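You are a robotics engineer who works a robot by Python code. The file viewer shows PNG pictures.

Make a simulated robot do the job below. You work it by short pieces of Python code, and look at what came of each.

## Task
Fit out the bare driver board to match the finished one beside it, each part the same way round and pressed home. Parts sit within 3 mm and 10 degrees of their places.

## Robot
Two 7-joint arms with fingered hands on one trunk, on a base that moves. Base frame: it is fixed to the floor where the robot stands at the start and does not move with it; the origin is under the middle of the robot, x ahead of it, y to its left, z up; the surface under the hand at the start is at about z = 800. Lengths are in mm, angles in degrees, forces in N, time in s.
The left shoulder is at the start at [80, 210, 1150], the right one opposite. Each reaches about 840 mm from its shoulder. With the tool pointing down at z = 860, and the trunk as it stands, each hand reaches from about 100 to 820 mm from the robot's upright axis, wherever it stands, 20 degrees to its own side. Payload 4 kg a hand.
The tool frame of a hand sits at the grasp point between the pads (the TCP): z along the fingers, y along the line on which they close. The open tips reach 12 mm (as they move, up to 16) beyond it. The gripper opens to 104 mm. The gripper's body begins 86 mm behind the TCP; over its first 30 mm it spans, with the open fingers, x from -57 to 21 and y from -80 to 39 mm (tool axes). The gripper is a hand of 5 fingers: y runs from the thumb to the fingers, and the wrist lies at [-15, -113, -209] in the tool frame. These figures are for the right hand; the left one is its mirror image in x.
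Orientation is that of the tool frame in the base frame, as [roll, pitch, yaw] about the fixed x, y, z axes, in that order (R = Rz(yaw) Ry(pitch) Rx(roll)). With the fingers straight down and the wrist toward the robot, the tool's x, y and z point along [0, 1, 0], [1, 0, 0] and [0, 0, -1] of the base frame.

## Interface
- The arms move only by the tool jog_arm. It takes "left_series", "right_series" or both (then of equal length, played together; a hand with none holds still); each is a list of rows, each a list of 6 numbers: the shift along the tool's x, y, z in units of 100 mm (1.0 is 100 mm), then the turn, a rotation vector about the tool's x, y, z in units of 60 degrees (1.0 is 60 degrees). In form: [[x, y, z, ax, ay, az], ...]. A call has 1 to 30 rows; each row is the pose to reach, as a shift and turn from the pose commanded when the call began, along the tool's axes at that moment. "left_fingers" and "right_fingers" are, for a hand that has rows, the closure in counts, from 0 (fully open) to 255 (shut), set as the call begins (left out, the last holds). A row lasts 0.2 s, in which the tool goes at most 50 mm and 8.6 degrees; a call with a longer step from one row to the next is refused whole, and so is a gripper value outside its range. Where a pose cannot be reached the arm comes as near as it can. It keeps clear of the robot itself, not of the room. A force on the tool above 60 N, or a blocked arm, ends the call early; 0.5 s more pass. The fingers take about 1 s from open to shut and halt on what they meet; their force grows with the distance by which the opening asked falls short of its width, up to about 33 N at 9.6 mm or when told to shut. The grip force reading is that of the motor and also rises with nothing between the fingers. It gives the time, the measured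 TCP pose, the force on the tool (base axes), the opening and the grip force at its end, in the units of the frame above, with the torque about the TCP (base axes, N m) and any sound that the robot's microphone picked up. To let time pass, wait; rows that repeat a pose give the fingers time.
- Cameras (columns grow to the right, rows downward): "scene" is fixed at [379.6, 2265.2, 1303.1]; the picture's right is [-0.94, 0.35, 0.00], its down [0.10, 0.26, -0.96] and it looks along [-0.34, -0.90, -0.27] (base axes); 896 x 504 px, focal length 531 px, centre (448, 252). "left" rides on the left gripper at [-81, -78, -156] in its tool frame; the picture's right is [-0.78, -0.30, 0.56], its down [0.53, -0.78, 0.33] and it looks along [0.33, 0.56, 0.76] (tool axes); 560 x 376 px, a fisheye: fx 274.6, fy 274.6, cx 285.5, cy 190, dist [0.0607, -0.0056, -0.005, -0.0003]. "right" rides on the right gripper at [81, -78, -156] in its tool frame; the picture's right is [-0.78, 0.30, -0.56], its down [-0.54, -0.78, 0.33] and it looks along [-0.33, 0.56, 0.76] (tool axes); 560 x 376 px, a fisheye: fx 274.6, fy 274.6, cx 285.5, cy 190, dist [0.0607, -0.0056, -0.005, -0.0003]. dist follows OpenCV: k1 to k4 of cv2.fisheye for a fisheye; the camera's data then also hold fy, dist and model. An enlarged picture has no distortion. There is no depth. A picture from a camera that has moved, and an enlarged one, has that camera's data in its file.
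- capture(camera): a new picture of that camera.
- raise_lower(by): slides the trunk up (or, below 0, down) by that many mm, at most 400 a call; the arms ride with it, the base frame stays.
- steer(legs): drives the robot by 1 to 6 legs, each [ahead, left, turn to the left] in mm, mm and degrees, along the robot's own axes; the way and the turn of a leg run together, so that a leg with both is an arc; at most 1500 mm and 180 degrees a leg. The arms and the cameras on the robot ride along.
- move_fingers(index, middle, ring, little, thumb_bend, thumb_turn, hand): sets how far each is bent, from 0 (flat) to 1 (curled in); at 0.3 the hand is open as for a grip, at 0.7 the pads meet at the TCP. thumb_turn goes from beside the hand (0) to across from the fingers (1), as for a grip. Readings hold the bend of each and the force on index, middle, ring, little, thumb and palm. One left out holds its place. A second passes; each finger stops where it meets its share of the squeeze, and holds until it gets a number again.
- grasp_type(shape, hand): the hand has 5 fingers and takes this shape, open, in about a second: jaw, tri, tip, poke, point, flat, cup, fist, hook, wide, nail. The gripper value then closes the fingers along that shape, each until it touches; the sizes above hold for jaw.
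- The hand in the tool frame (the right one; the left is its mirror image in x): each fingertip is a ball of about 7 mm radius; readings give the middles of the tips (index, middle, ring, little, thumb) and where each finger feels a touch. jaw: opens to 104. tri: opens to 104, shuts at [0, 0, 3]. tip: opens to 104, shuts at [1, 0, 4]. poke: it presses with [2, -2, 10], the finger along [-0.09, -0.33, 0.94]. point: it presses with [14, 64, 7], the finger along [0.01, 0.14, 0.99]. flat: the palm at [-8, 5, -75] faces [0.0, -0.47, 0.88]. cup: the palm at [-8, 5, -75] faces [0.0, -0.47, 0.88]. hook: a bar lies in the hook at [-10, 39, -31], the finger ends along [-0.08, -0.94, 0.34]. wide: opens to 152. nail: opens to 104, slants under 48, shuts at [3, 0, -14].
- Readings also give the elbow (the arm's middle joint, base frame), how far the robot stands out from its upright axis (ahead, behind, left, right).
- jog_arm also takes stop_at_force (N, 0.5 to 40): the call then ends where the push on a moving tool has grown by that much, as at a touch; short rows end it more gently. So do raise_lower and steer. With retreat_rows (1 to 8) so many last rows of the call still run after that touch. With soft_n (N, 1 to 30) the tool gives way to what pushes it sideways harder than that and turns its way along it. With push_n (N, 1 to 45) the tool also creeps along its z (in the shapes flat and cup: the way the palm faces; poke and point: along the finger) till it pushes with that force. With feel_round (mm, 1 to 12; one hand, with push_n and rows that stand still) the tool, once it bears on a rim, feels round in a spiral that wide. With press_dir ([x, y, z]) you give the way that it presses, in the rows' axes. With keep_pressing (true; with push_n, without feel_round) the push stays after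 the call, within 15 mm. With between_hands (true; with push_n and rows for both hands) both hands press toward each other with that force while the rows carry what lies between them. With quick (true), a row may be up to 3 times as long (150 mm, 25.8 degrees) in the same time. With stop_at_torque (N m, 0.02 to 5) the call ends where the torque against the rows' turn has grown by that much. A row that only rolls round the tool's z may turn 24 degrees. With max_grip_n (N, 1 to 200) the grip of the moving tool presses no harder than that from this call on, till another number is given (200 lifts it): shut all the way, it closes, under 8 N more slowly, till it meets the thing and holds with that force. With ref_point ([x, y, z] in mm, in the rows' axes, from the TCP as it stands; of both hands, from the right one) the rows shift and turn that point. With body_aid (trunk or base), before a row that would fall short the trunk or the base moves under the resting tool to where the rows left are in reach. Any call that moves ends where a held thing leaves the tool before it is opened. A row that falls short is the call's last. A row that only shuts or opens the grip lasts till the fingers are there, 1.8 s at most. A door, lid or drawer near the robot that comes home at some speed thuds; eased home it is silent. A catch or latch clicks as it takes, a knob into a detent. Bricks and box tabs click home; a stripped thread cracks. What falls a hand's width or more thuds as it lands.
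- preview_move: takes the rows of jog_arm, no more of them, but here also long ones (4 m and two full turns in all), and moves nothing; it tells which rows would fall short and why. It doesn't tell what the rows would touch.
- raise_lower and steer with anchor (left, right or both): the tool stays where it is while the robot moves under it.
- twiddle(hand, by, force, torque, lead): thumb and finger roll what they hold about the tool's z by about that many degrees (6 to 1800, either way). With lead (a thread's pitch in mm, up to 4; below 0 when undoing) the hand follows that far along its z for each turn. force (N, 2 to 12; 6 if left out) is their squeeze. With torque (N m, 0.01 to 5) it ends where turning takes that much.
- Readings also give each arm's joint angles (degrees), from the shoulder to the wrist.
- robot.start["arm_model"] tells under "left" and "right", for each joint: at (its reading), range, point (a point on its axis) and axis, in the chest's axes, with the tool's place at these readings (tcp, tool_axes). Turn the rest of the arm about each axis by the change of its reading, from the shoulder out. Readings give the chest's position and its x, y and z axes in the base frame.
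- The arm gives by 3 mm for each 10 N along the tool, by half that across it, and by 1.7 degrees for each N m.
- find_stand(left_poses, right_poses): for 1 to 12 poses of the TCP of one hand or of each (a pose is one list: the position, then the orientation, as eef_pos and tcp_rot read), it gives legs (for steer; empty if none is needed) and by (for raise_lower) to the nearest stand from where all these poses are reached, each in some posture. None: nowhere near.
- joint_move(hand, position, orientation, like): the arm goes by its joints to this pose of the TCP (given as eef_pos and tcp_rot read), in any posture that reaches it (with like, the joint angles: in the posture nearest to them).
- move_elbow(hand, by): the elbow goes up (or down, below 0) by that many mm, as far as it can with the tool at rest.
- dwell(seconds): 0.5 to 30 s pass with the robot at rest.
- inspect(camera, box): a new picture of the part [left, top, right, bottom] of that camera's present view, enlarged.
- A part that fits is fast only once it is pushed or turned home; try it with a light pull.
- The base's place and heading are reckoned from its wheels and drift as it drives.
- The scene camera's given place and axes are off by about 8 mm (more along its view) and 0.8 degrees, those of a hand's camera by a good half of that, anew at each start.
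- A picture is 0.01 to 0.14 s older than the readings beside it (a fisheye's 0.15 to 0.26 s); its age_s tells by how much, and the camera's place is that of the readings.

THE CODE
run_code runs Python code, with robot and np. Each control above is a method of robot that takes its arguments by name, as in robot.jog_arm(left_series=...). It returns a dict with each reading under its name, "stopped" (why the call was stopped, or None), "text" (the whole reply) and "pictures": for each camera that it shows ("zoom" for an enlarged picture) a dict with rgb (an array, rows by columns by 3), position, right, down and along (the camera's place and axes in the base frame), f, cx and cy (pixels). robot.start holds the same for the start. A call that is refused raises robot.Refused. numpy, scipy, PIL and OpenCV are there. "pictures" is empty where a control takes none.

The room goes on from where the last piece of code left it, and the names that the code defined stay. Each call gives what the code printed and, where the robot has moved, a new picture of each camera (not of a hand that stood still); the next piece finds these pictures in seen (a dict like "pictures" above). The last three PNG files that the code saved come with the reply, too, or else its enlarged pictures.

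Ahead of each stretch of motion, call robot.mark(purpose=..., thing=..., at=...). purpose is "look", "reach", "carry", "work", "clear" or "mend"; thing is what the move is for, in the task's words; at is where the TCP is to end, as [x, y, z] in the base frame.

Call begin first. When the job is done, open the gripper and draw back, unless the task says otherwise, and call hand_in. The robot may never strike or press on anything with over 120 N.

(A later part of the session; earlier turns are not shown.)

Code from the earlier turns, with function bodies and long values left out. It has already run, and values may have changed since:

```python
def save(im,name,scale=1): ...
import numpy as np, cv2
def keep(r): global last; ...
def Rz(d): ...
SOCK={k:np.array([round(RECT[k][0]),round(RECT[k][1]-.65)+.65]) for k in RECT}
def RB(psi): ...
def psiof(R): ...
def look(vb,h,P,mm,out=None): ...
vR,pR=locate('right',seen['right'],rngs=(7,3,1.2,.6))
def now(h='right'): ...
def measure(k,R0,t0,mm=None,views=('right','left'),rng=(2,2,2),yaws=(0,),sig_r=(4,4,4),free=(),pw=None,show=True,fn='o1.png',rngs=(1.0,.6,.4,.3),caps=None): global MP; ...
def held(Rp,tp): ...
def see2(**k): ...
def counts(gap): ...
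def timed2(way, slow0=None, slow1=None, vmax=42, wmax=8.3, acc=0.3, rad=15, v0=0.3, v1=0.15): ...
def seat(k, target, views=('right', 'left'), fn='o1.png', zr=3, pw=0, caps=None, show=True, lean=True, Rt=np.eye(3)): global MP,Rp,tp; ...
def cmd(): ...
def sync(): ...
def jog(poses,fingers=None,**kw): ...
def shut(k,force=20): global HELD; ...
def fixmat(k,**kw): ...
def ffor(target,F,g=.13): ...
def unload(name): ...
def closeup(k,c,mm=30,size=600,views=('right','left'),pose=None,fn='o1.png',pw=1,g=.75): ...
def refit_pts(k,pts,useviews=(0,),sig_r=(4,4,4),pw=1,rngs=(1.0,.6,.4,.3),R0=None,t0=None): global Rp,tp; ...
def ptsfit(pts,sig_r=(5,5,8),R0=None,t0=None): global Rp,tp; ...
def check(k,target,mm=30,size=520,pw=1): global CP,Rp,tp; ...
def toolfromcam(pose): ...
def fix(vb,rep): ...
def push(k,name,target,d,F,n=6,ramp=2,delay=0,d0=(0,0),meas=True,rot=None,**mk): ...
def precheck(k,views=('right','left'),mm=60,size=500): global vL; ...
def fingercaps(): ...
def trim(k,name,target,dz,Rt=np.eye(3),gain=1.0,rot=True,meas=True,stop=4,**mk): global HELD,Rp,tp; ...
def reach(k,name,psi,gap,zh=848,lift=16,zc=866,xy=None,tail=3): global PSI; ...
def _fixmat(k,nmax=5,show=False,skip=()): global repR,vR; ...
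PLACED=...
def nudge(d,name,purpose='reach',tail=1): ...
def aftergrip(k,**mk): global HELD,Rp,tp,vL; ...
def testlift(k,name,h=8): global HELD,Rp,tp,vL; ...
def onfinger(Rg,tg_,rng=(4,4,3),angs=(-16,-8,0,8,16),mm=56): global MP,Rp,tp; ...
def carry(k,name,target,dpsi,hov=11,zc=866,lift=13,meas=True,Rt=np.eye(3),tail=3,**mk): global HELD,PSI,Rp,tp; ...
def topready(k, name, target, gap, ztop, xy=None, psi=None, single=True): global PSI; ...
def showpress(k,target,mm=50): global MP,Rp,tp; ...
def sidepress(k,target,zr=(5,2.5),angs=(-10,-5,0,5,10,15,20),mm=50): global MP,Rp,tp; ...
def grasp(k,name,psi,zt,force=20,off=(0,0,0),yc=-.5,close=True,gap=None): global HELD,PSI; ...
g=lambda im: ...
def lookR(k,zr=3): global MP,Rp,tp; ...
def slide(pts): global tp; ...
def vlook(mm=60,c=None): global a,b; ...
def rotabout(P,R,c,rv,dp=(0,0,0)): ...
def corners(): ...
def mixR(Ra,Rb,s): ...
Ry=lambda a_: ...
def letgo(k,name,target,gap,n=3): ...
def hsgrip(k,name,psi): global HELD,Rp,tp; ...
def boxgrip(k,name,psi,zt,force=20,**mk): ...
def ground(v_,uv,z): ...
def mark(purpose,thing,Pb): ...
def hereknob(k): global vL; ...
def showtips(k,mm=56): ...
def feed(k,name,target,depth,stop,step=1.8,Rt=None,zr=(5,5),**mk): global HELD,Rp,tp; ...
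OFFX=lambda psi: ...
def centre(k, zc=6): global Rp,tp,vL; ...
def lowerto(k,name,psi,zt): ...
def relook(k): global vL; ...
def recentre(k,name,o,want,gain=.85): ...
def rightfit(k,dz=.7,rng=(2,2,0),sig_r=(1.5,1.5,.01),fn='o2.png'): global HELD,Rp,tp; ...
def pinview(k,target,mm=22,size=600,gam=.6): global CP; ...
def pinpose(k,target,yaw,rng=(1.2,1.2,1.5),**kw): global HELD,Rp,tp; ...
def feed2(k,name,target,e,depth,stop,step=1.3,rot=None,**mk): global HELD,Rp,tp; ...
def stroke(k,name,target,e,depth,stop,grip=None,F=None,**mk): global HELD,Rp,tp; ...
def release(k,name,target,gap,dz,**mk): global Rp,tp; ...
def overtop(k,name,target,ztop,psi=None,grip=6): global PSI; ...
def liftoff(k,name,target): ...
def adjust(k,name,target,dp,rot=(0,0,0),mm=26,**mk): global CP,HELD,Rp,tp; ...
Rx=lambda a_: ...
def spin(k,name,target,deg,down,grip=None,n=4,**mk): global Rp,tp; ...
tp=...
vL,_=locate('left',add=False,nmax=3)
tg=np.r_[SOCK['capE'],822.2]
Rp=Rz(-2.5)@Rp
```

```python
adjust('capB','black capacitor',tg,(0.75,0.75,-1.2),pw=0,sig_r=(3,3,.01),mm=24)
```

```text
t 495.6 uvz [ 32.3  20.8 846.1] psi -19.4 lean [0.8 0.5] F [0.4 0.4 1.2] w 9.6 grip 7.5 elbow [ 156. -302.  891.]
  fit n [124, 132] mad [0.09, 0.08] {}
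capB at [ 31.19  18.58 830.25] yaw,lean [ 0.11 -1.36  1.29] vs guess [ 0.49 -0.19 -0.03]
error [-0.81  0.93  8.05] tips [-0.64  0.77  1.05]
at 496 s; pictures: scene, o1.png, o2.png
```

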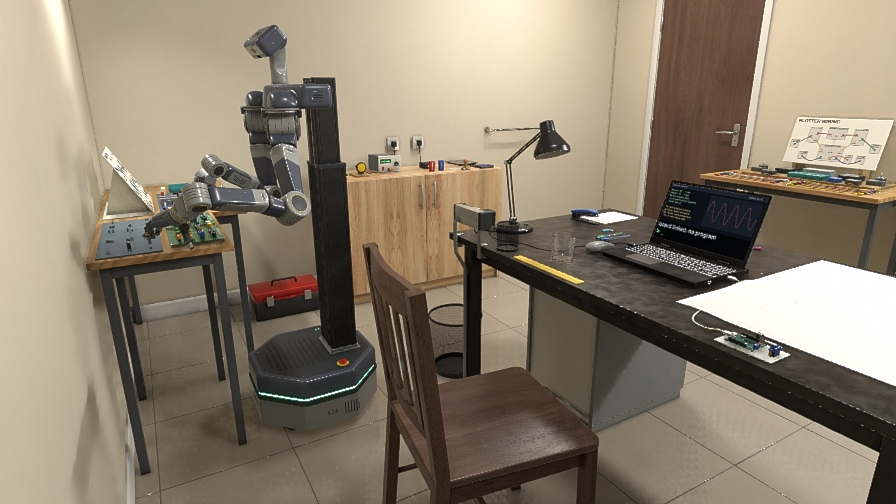

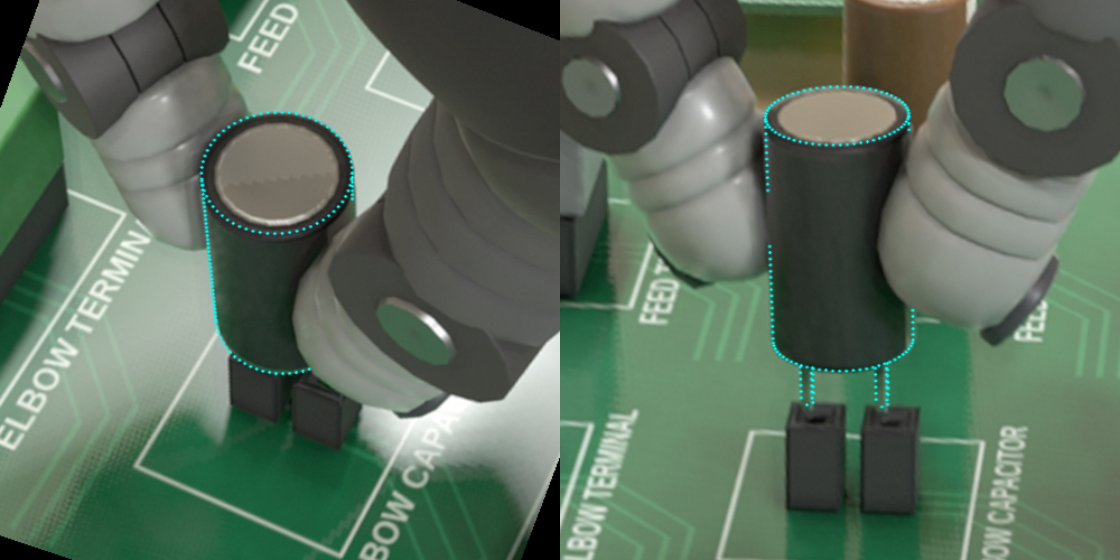

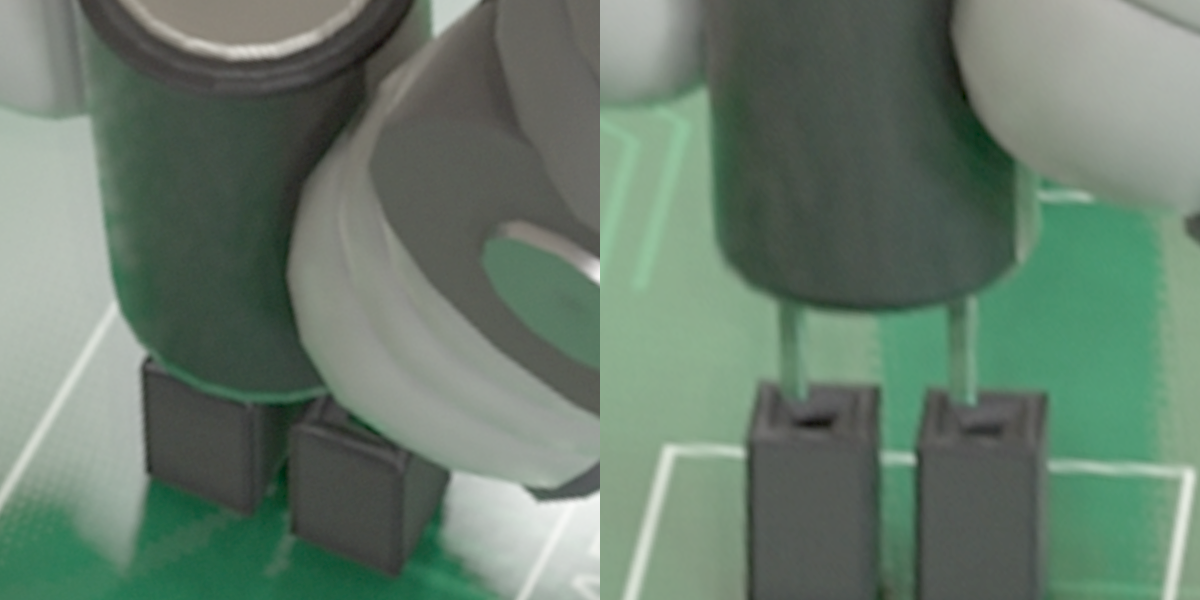

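```python
feed2('capB','black capacitor',tg,np.array([.45,-.6]),4.6,4.5,step=1.0,pw=0,sig_r=(4,4,.01),yaws=[(0,0,0),(0,4,0),(0,-4,0)])
print('pin tips',(tp+Rp@[0,0,-7]-tg).round(2),'axis at pinch height, tool axes',((tp+Rp@[0,0,12.5]-now()[0])@now()[1]).round(2))
save(np.hstack([g(look(v_,h,tg+[0,0,3],24,600)['rgb']) for v_,h in((vR,'right'),(vL,'left'))]),'o2.png')
```

```text
t 497.4 uvz [ 34.   17.8 841.5] psi -19.4 lean [0.7 0.4] F [ 0.  -0.3  4.1] w 9.7 grip 7.3 elbow [ 160. -303.  894.]
[0.0, 0.35, 4.64] [[0.2, 5.8, 4.2], None, None, None, [1.2, -5.8, 2.2]]
  fit n [124, 131] mad [0.08, 0.11] {}
capB at [ 31.78  17.99 827.9 ] yaw,lean [ 0.18  3.29 -0.08] vs guess [-0.22  0.34 -0.14]
error [-0.22  0.34  5.7 ] tips in part [[  4.5  10.2  11.7]
 [ -3.  -11.9  11.7]]
pin tips [-0.63  0.34 -1.29] axis at pinch height, tool axes [ 1.34 -1.51  2.31]
at 497 s; pictures: scene, right, o1.png, o2.png
```

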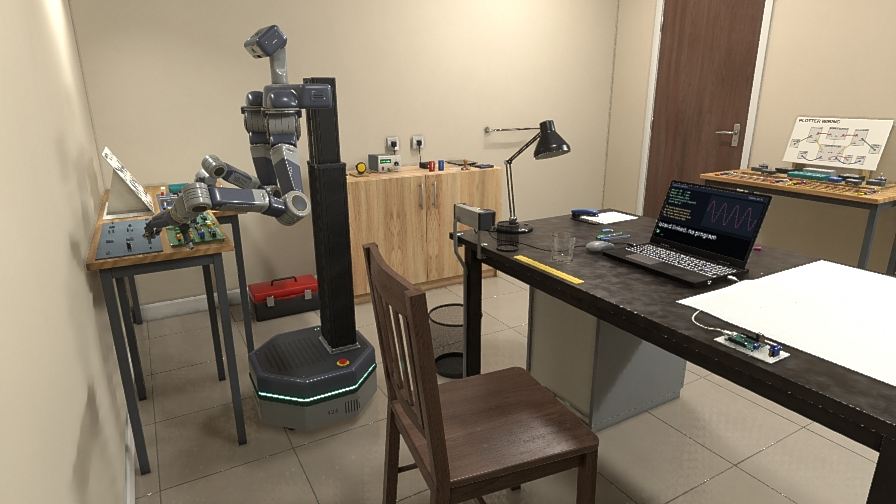

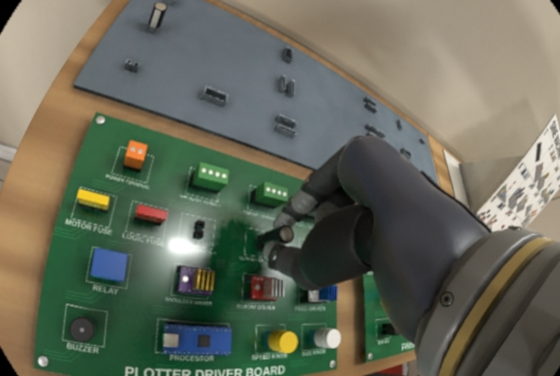

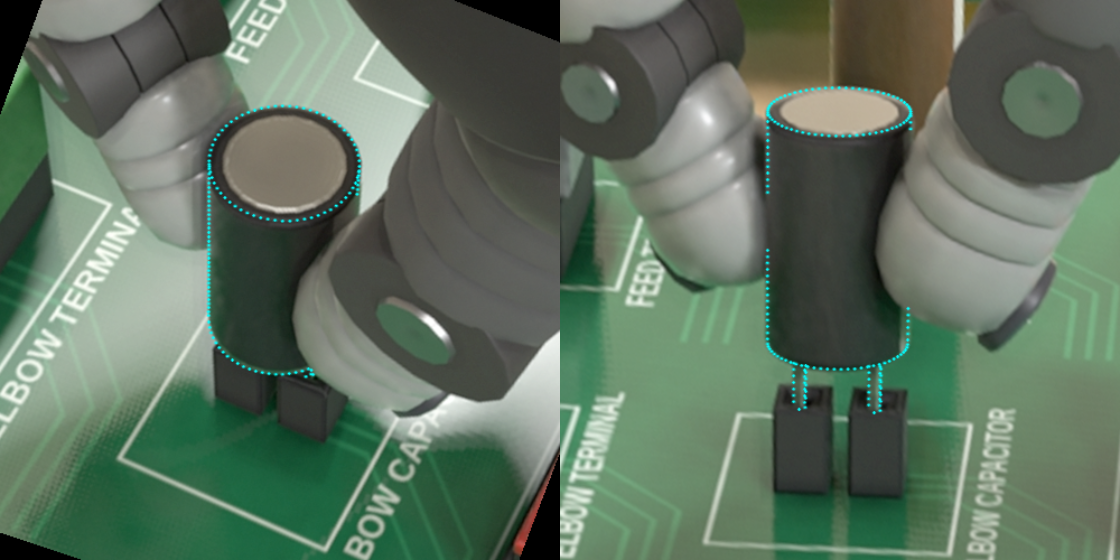

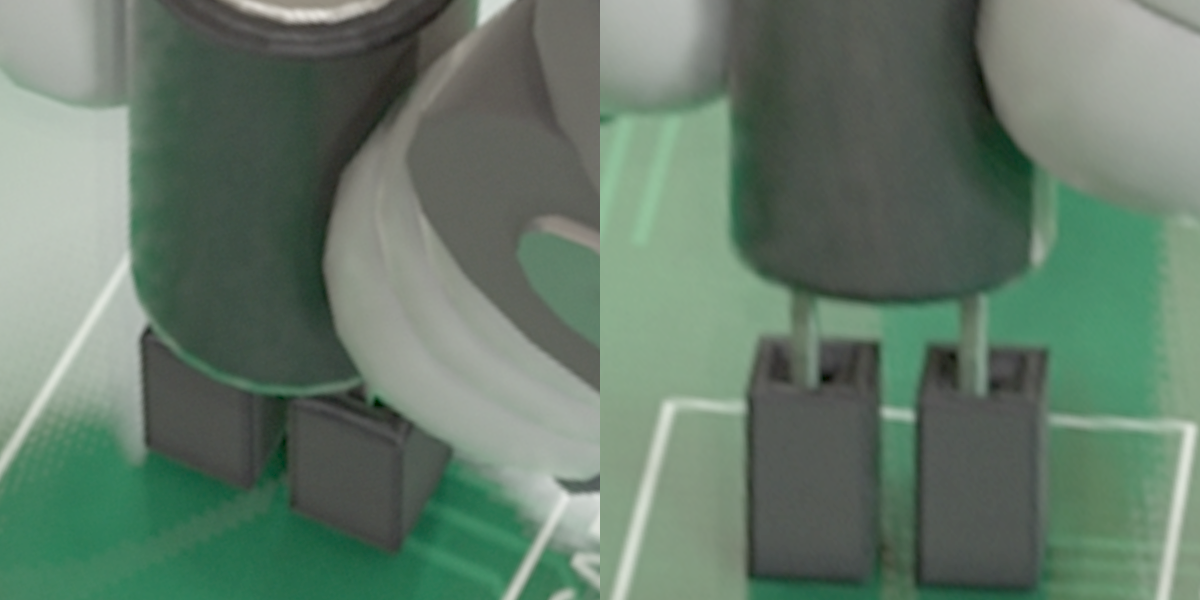

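```python
stroke('capB','black capacitor',tg,np.array([-.5,-.3]),8.3,9,grip=11,F=5,pw=0,sig_r=(4,4,.01),yaws=[(0,0,0),(0,4,0),(0,-4,0)])
print('axis at pinch height, tool axes',((tp+Rp@[0,0,12.5]-now()[0])@now()[1]).round(2),last['right_fingertips'][0],last['right_fingertips'][4])
save(np.hstack([g(look(v_,h,tg+[0,0,3],24,600)['rgb']) for v_,h in((vR,'right'),(vL,'left'))]),'o2.png')
```

```text
t 499.8 uvz [ 34.2  18.1 836.6] psi -19.4 lean [0.7 0.8] F [-0.7 -0.1  9.6] w 10.4 grip 10.7 elbow [ 165. -304.  893.]
   !! ['heard: snap']
[0.23, -0.44, 9.41] [[1.6, 6.1, 4.1], None, None, None, [0.8, -6.6, 1.9]]
  fit n [108, 111] mad [0.06, 0.11] {}
capB at [ 31.39  17.6  822.46] yaw,lean [0.16 1.65 0.7 ] vs guess [-0.61 -0.05  0.06]
error [-0.61 -0.05  0.26] tips in part [[  4.6   9.6  10.5]
 [ -2.3 -10.2  11.6]]
axis at pinch height, tool axes [ 1.62 -0.94  1.04] [0.6, 9.6, 3.5] [0.4, -11.4, 1.6]
at 500 s; pictures: scene, right, o1.png, o2.png
```

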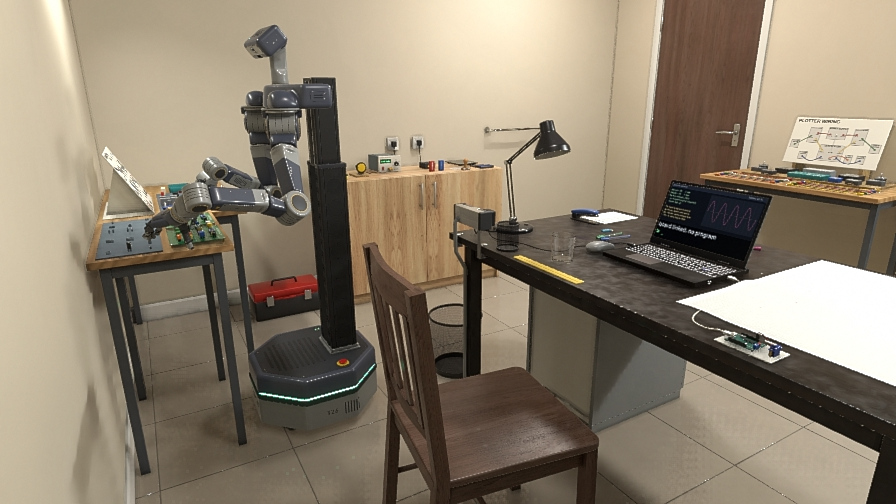

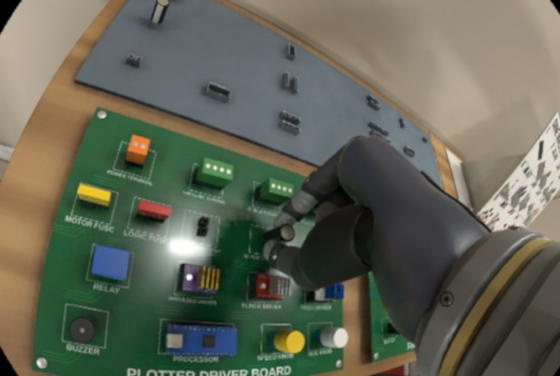

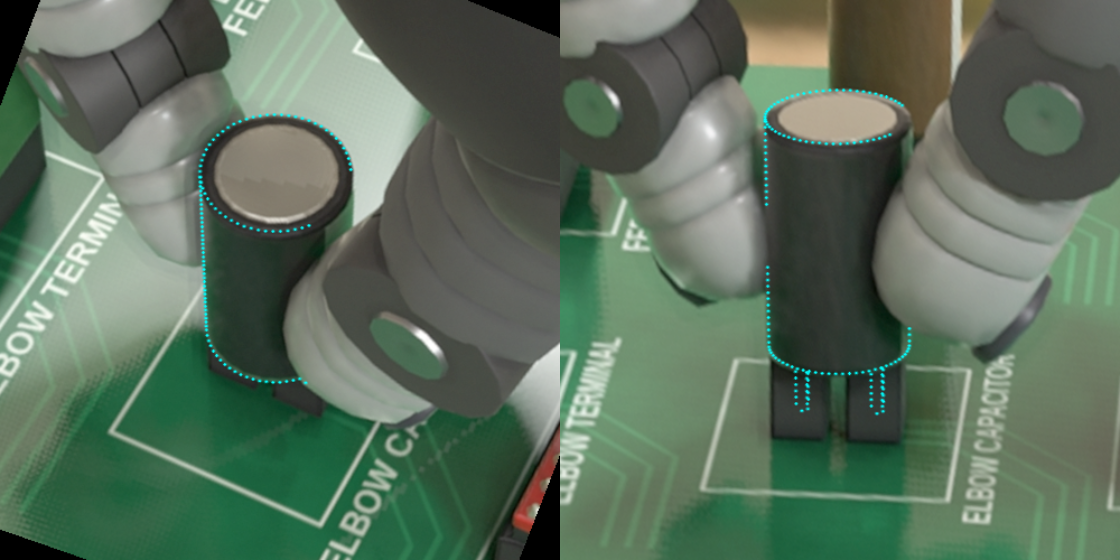

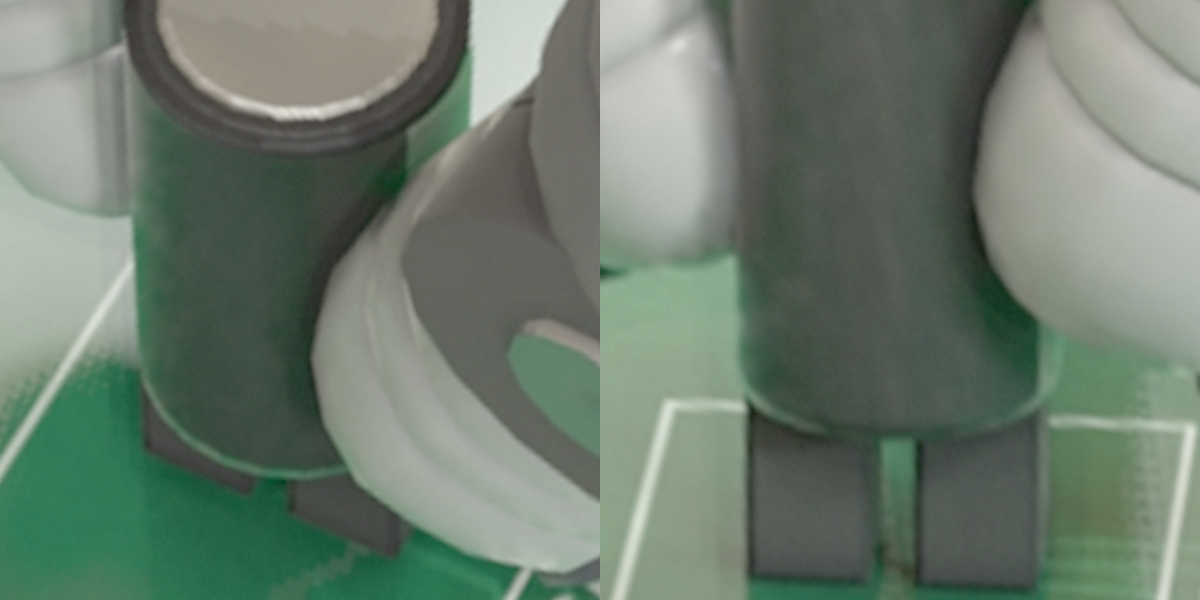

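```python
PLACED['capB']=(np.eye(3),tg.copy());sync();P,R=cmd();mark('clear','black capacitor',P+[0,0,24])
jog([(P,R)]*3,counts(20))
see2(left=True);seat('capB',tg,fn='o2.png');print(now()[0].round(1))
```

```text
t 502.8 uvz [ 34.   19.1 837.3] psi -19.5 lean [0.7 0.7] F [-0.8 -1.   0.4] w 20.8 grip 0.0 elbow [ 165. -303.  894.]
  fit n [131, 161] mad [0.06, 0.05] {}
SEAT capB error [-0.04  0.09  0.2 ] yaw,lean [ 0.  -0.7  0.3]
[ 33.6  18.7 836.3]
at 503 s; pictures: scene, right, o2.png
```

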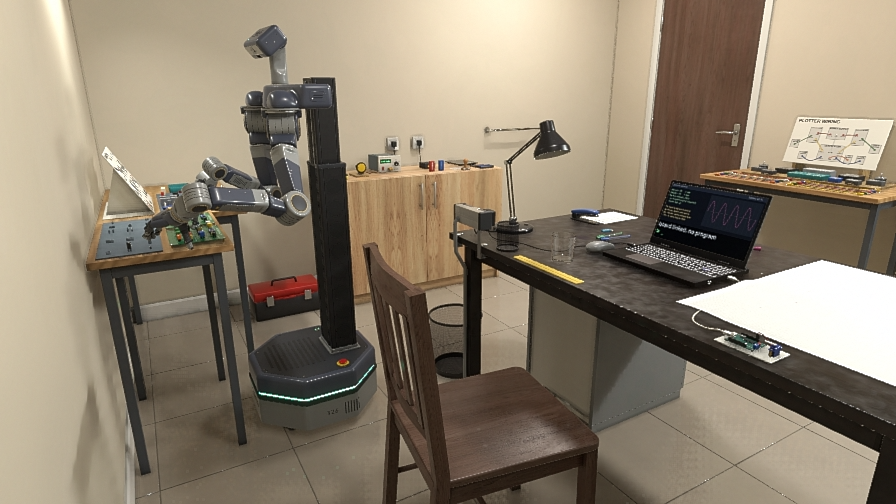

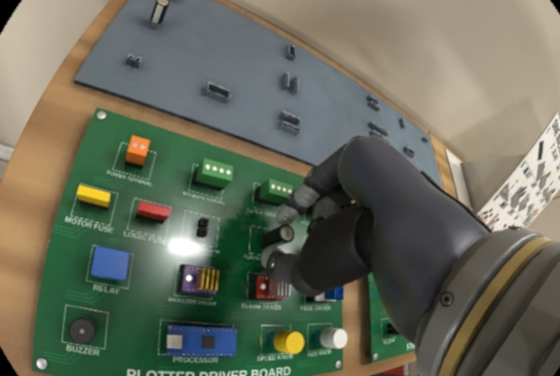

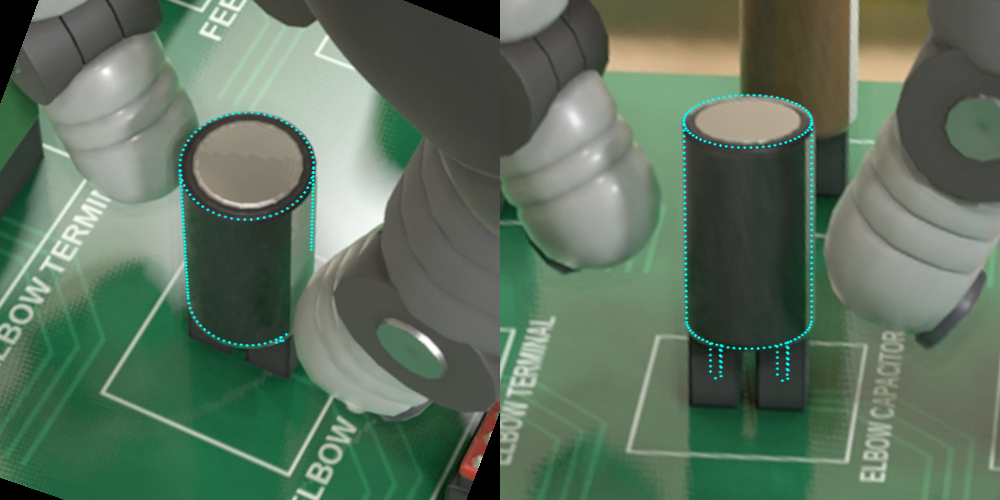

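```python
tg=np.r_[SOCK['capF'],822.2];PSI=psiof(now()[1]);MEND=True
e=overtop('capF','brown capacitor',tg,845.2,psi=-5)
```

```text
t 505.0 uvz [ 84.9  15.8 859.4] psi -5.0 lean [0.1 0. ] F [-1.1 -0.7 -0.2] w 20.8 grip 0.0 elbow [ 203. -316.  888.]
t 506.3 uvz [ 83.6  16.3 857.6] psi -5.1 lean [0.1 0. ] F [-0.4  0.3 -0. ] w 0.0 grip 5.8 elbow [ 203. -316.  888.]
tips [[ 84.   21.  855.1]
 [ 83.9  10.1 855. ]] off [0.06 2.09]
at 506 s; pictures: scene, right, o1.png
```

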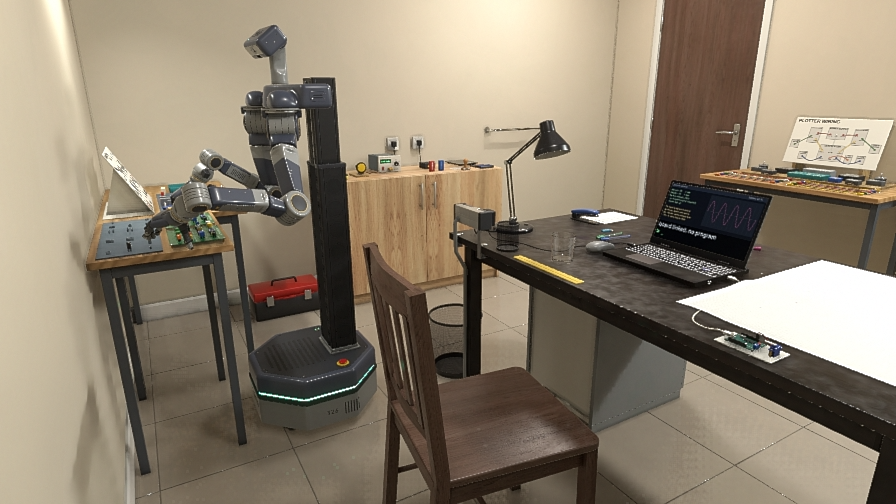

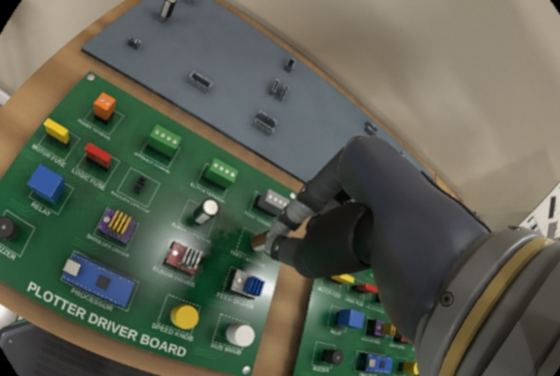

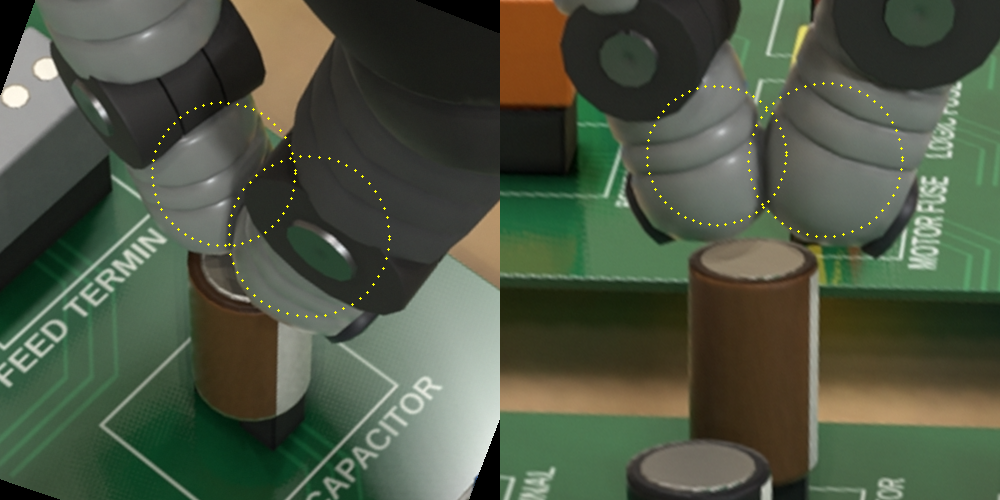

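```python
tp=tg+[0,0,3]
push('capF','brown capacitor',tg,ffor(tg,12,.11),12,n=11,ramp=4,delay=2,d0=(0.05,1.6),meas=False)
see2(left=True);seat('capF',tg,fn='o2.png');print(last.get('right_touch'))
save(np.hstack([g(look(v_,h,tg+[0,0,18],44,500)['rgb']) for v_,h in((vR,'right'),(vL,'left'))]),'o1.png')
```

```text
t 508.6 uvz [ 85.   18.8 854.1] psi -5.0 lean [-0.1  0.4] F [ 0.5 -0.3 11.5] w 0.0 grip 5.4 elbow [ 209. -317.  891.]
mean F [-0.8 -0.4 11.4]
  fit n [72, 90] mad [0.07, 0.15] {}
SEAT capF error [-0.07 -0.06 -0.73] yaw,lean [-0.   1.5  0.4]
None
at 509 s; pictures: scene, right, o2.png, o1.png
```

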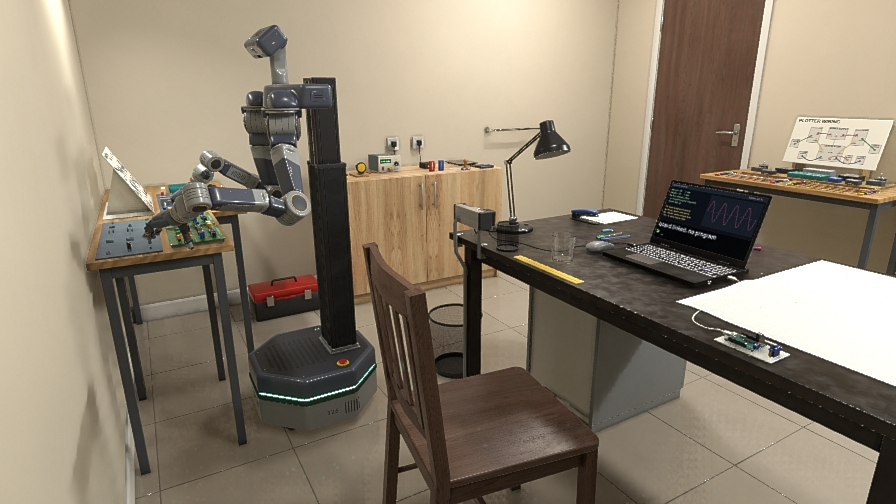

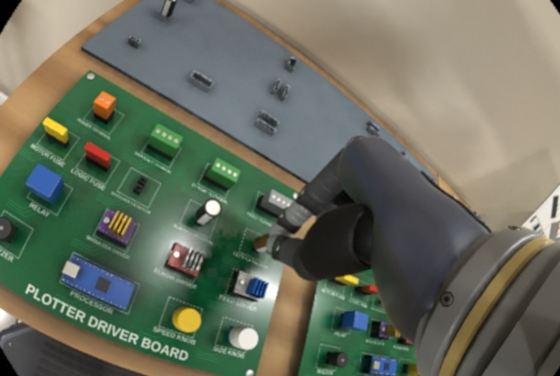

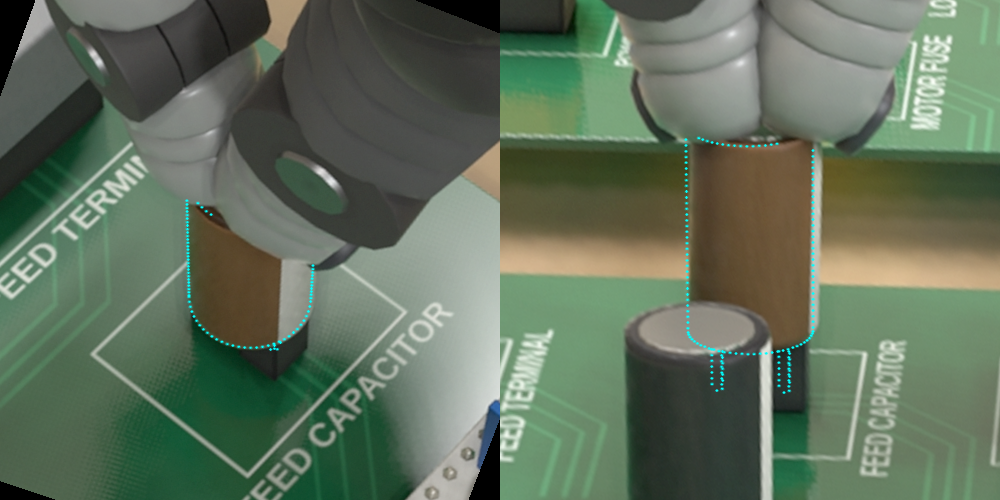

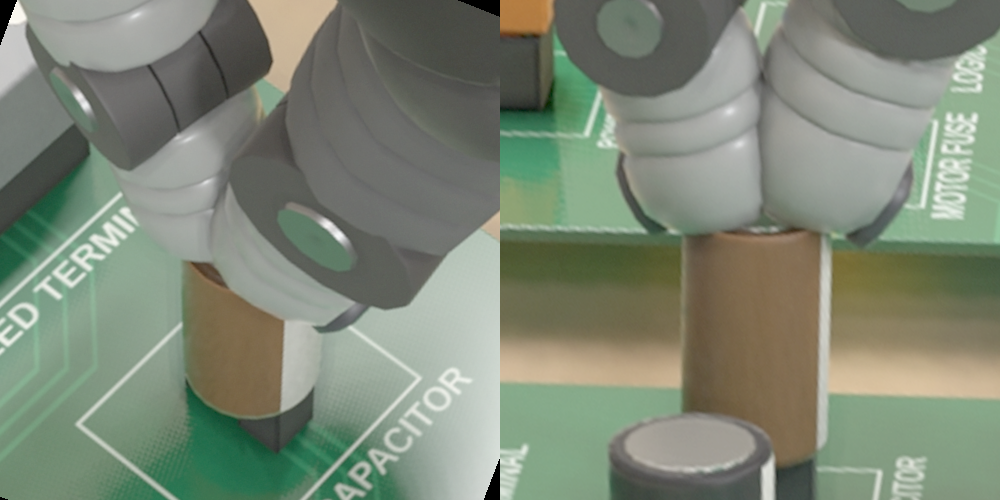

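```python
liftoff('capF','brown capacitor',tg)
P,R=cmd();mark('reach','brown capacitor',np.r_[tg[:2],838.]);jog([(P+[0,0,1],R)]*2,counts(22))
see2(left=True);sync();P,R=cmd();Rg=RB(-3);Pt=np.r_[tg[:2],838.5]-Rg@[.8,-.8,0]
ps=timed2([(P,R),(np.r_[Pt[:2],P[2]-4],Rg,2),(Pt,Rg)],vmax=7,acc=.45,v0=.5,v1=.25);jog(ps+[ps[-1]]*2);PSI=-3
see2(left=True);sync();P,R=now();o=(tg-P)@R;print('part in tool axes',o.round(2),last['right_fingertips'][0],last['right_fingertips'][4],last['right_finger forces']);seat('capF',tg)
```

```text
t 509.5 uvz [ 83.4  17.3 858.6] psi -5.1 lean [0.2 0.1] F [ 0.1  0.9 -0.9] w 0.0 grip 5.8 elbow [ 199. -314.  891.]
t 510.4 uvz [ 84.7  20.4 859.5] psi -5.2 lean [0.2 0.1] F [ 0.9 -0.1  0.1] w 19.3 grip 0.0 elbow [ 200. -311.  886.]
t 512.0 uvz [ 83.8  16.9 837.6] psi -3.0 lean [-0.1 -0.2] F [ 0.   0.2 -0.2] w 20.7 grip 0.0 elbow [ 217. -324.  891.]
part in tool axes [-0.11 -0.23 15.8 ] [0.3, 16.5, 3.9] [0.1, -18.9, 3.3] [0.0, 0.0, 0.0, 0.0, 0.0, 0.1]
  fit n [160, 130] mad [0.09, 0.09] {}
SEAT capF error [-0.11 -0.08 -0.52] yaw,lean [ 0.   1.  -0.3]
at 512 s; pictures: scene, right, o1.png
```

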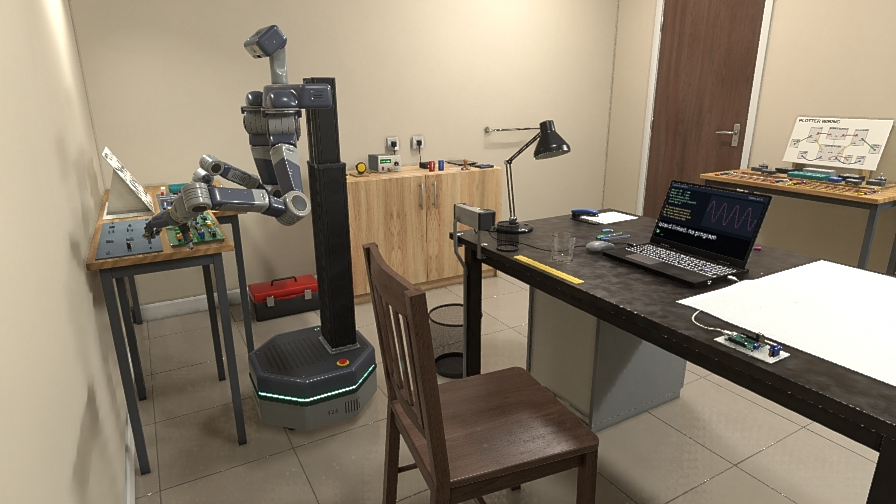

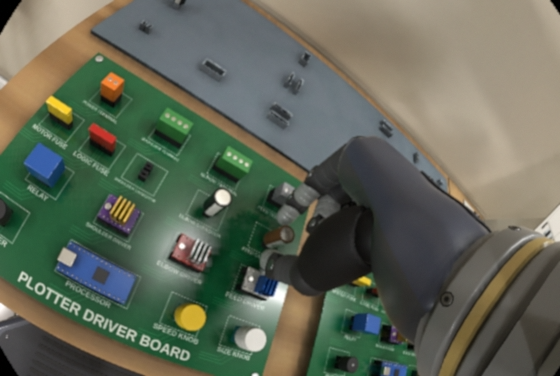

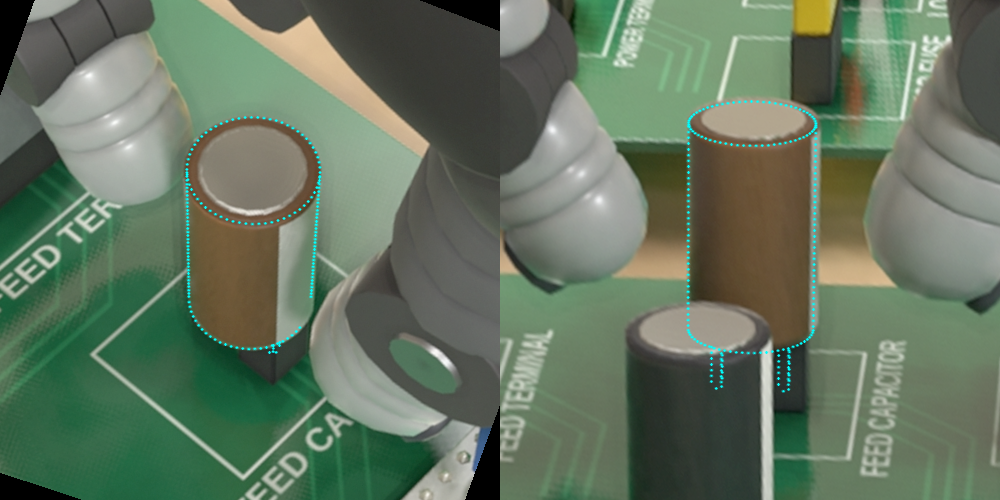

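```python
P,R=cmd();P1=P+R@np.array([-.3,.2,0]);mark('work','brown capacitor',P1)
jog([(P1,R),(P1,R)],255,max_grip_n=8.5);print(last.get('right_mean force'),last['right_fingertips'][0],last['right_fingertips'][4])
see2(left=True);Rp,tp=measure('capF',np.eye(3),tg,rng=(.9,.9,1),pw=0,sig_r=(3,3,.01));z0=tp[2];print('axis',((tp+Rp@[0,0,12.5]-now()[0])@now()[1]).round(2))
sync();HELD=held(Rp,tp);P,R=cmd();mark('work','brown capacitor',P+[0,0,3])
jog([(P+[0,0,z],R) for z in (.7,1.4,2.1,2.8,3.5,3.5,3.5)],stop_at_force=2.5);print(last.get('right_mean force'))
see2(left=True);Rp,tp=measure('capF',np.eye(3),tg+[0,0,1.8],rng=(.9,.9,2.7),pw=0,sig_r=(3,3,.01));print('rose',tp[2]-z0)
```

```text
t 513.5 uvz [ 84.4  20.  838.7] psi -3.0 lean [ 0.1 -0.1] F [-0.1 -0.8 -0.4] w 7.9 grip 8.9 elbow [ 217. -324.  888.]
None [0.8, 9.9, 3.9] [0.4, -13.1, 2.9]
  fit n [116, 109] mad [0.06, 0.12] {}
capF at [ 83.52  17.24 822.41] yaw,lean [-0.    0.53  0.08] vs guess [-0.48 -0.41  0.21]
axis [ 1.18 -1.44  2.88]
t 514.6 uvz [ 84.8  18.8 838.1] psi -3.0 lean [-0.1 -0.3] F [-0.  -0.8  0.3] w 8.0 grip 8.5 elbow [ 216. -321.  893.]
   !! ["stopped in row 3 (right hand): the force on the tool changed by as much as was asked; the commanded pose now lies on the row's line, as far along as the tool got"]
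None
  fit n [116, 108] mad [0.08, 0.11] {}
capF at [ 83.47  17.23 822.42] yaw,lean [-0.    0.32  0.57] vs guess [-0.53 -0.42 -1.58]
rose 0.01661320828281987
at 515 s; pictures: scene, right, o1.png
```

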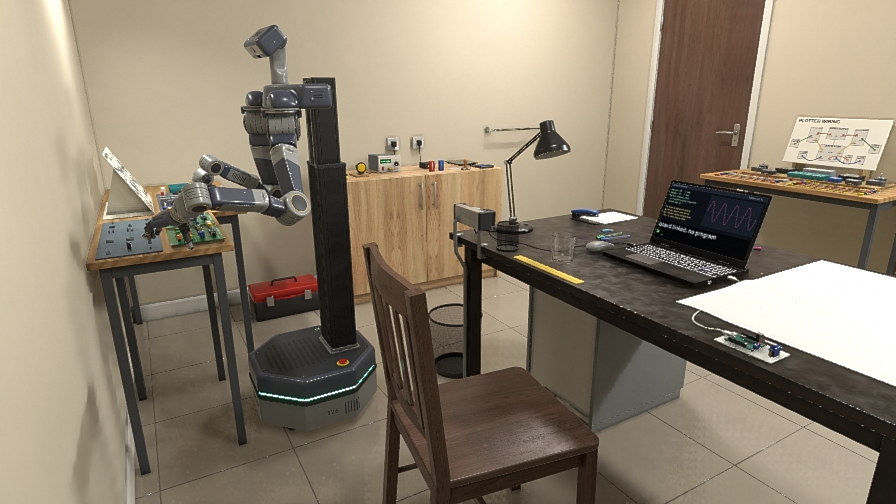

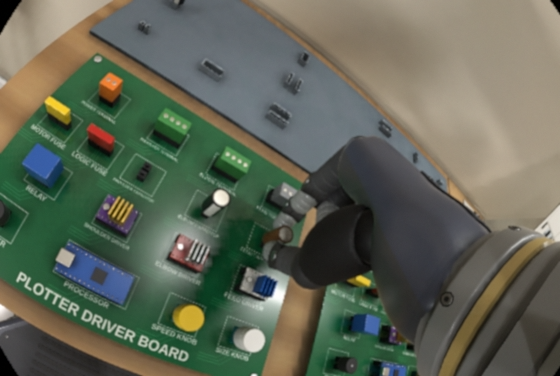

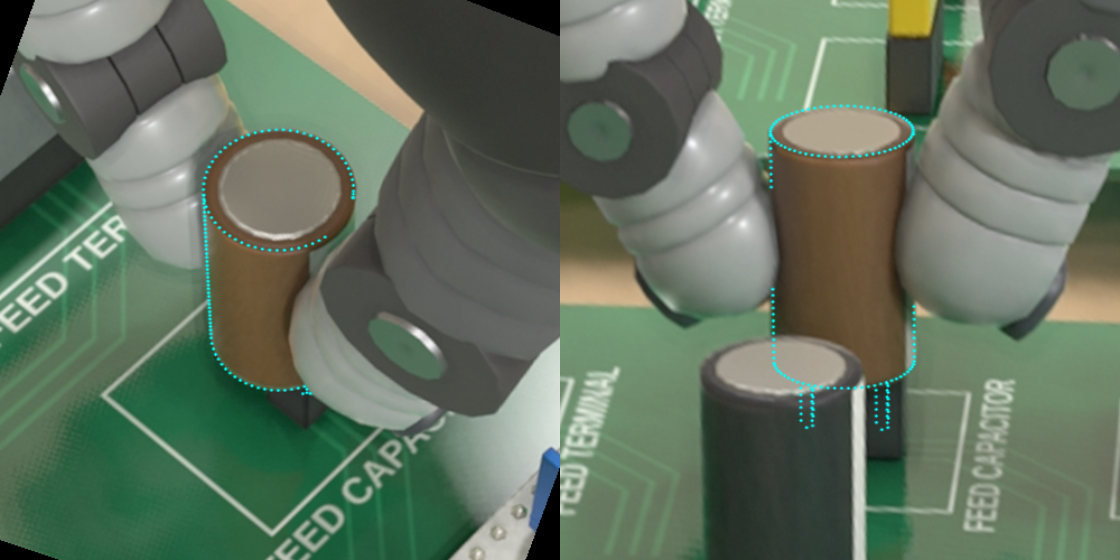

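```python
sync();HELD=held(Rp,tp);P,R=cmd();mark('work','brown capacitor',P+[0,0,5])
zs=[.3,.9,1.7,2.5,3.3,4.1,4.9,5.7,6.4,6.4,6.4];ff=-np.r_[ffor(tg,4,.11),0]
jog([(P+[0,0,z]+ff*z/6.4,R) for z in zs],255,max_grip_n=11,stop_at_force=9);print(last.get('right_mean force'))
see2(left=True);Rp,tp=measure('capF',np.eye(3),tg+[0,0,3],rng=(.9,.9,3.6),pw=0,sig_r=(3,3,.01));print('rose',tp[2]-z0,'axis',((tp+Rp@[0,0,12.5]-now()[0])@now()[1]).round(2))
```

```text
t 517.2 uvz [ 83.9  16.4 845. ] psi -3.0 lean [-0.2 -0.1] F [0.6 1.4 0.6] w 6.8 grip 11.0 elbow [ 213. -321.  891.]
   !! ['heard: pop']
[0.17, -0.33, 0.28]
  fit n [109, 117] mad [0.04, 0.1] {}
capF at [ 83.5   16.63 829.94] yaw,lean [ 0.   -0.41  0.74] vs guess [-0.5  -1.02  4.74]
rose 7.5334906717579315 axis [ 1.34 -1.14  3.25]
at 517 s; pictures: scene, right, o1.png
```

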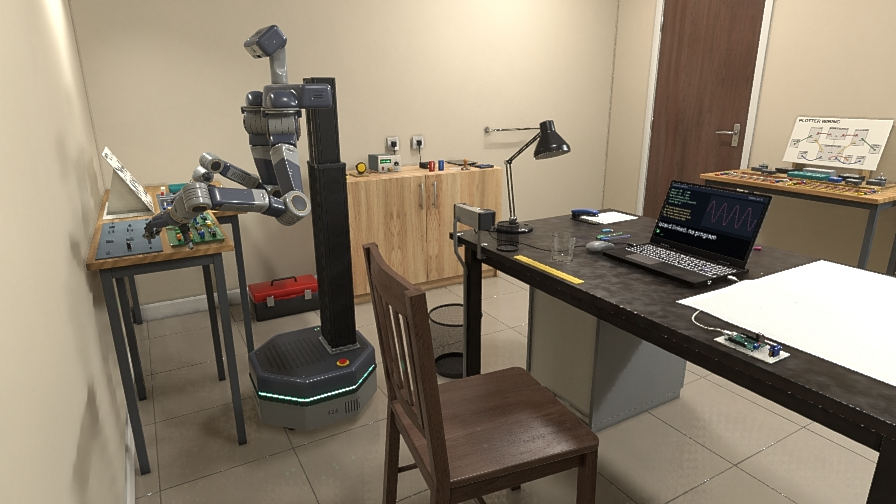

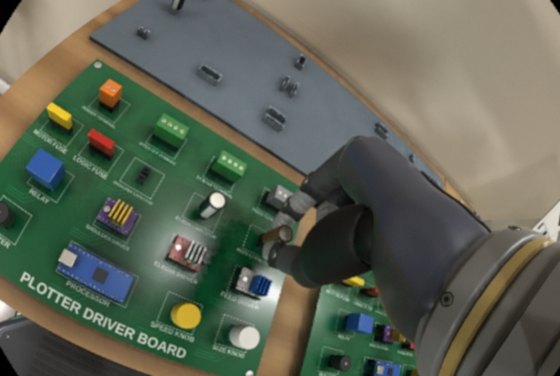

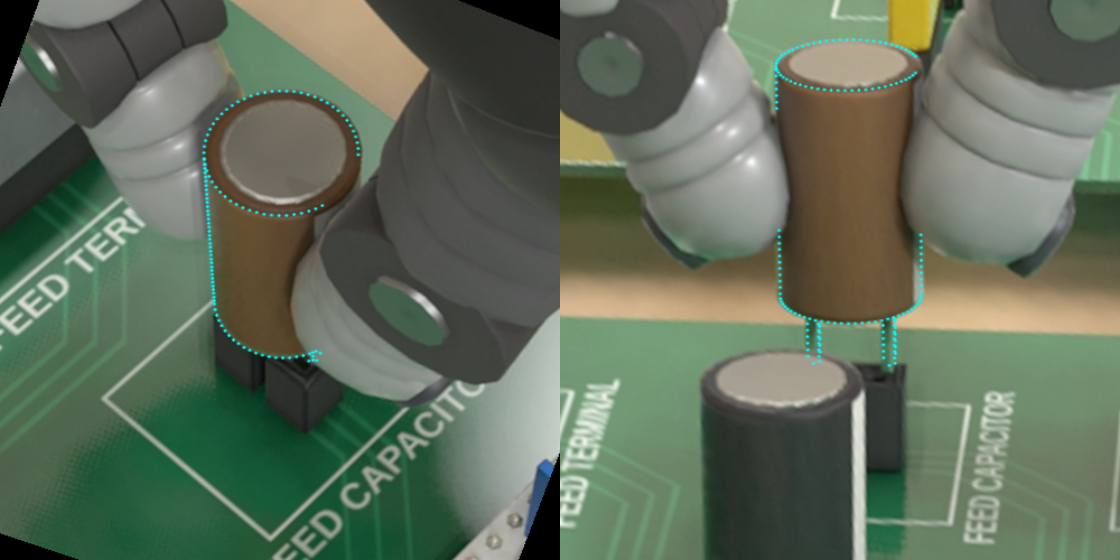

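```python
feed2('capF','brown capacitor',tg,np.array([.05,.7]),4.3,4.5,step=1.0,pw=0,sig_r=(4,4,.01),yaws=[(0,0,0),(0,4,0),(0,-4,0)])
print('pin tips',(tp+Rp@[0,0,-7]-tg).round(2),'axis at pinch height, tool axes',((tp+Rp@[0,0,12.5]-now()[0])@now()[1]).round(2))
save(np.hstack([g(look(v_,h,tg+[0,0,3],24,600)['rgb']) for v_,h in((vR,'right'),(vL,'left'))]),'o2.png')
```

```text
t 519.1 uvz [ 84.8  19.  841.8] psi -2.9 lean [-0.1  0. ] F [ 0.5 -0.5  5.4] w 7.9 grip 10.6 elbow [ 214. -320.  892.]
[-0.19, -0.84, 4.38] [[1.0, 6.2, 3.6], None, None, None, [1.2, -7.0, 2.4]]
  fit n [120, 122] mad [0.07, 0.1] {}
capF at [ 83.46  17.76 827.38] yaw,lean [ 0.14 -1.19  2.92] vs guess [-0.54  0.11 -0.12]
error [-0.54  0.11  5.18] tips in part [[ -0.6  10.8  11.9]
 [ -0.4 -11.4  11.4]]
pin tips [-0.39 -0.24 -1.81] axis at pinch height, tool axes [ 1.44 -0.89  2.59]
at 519 s; pictures: scene, right, o1.png, o2.png
```

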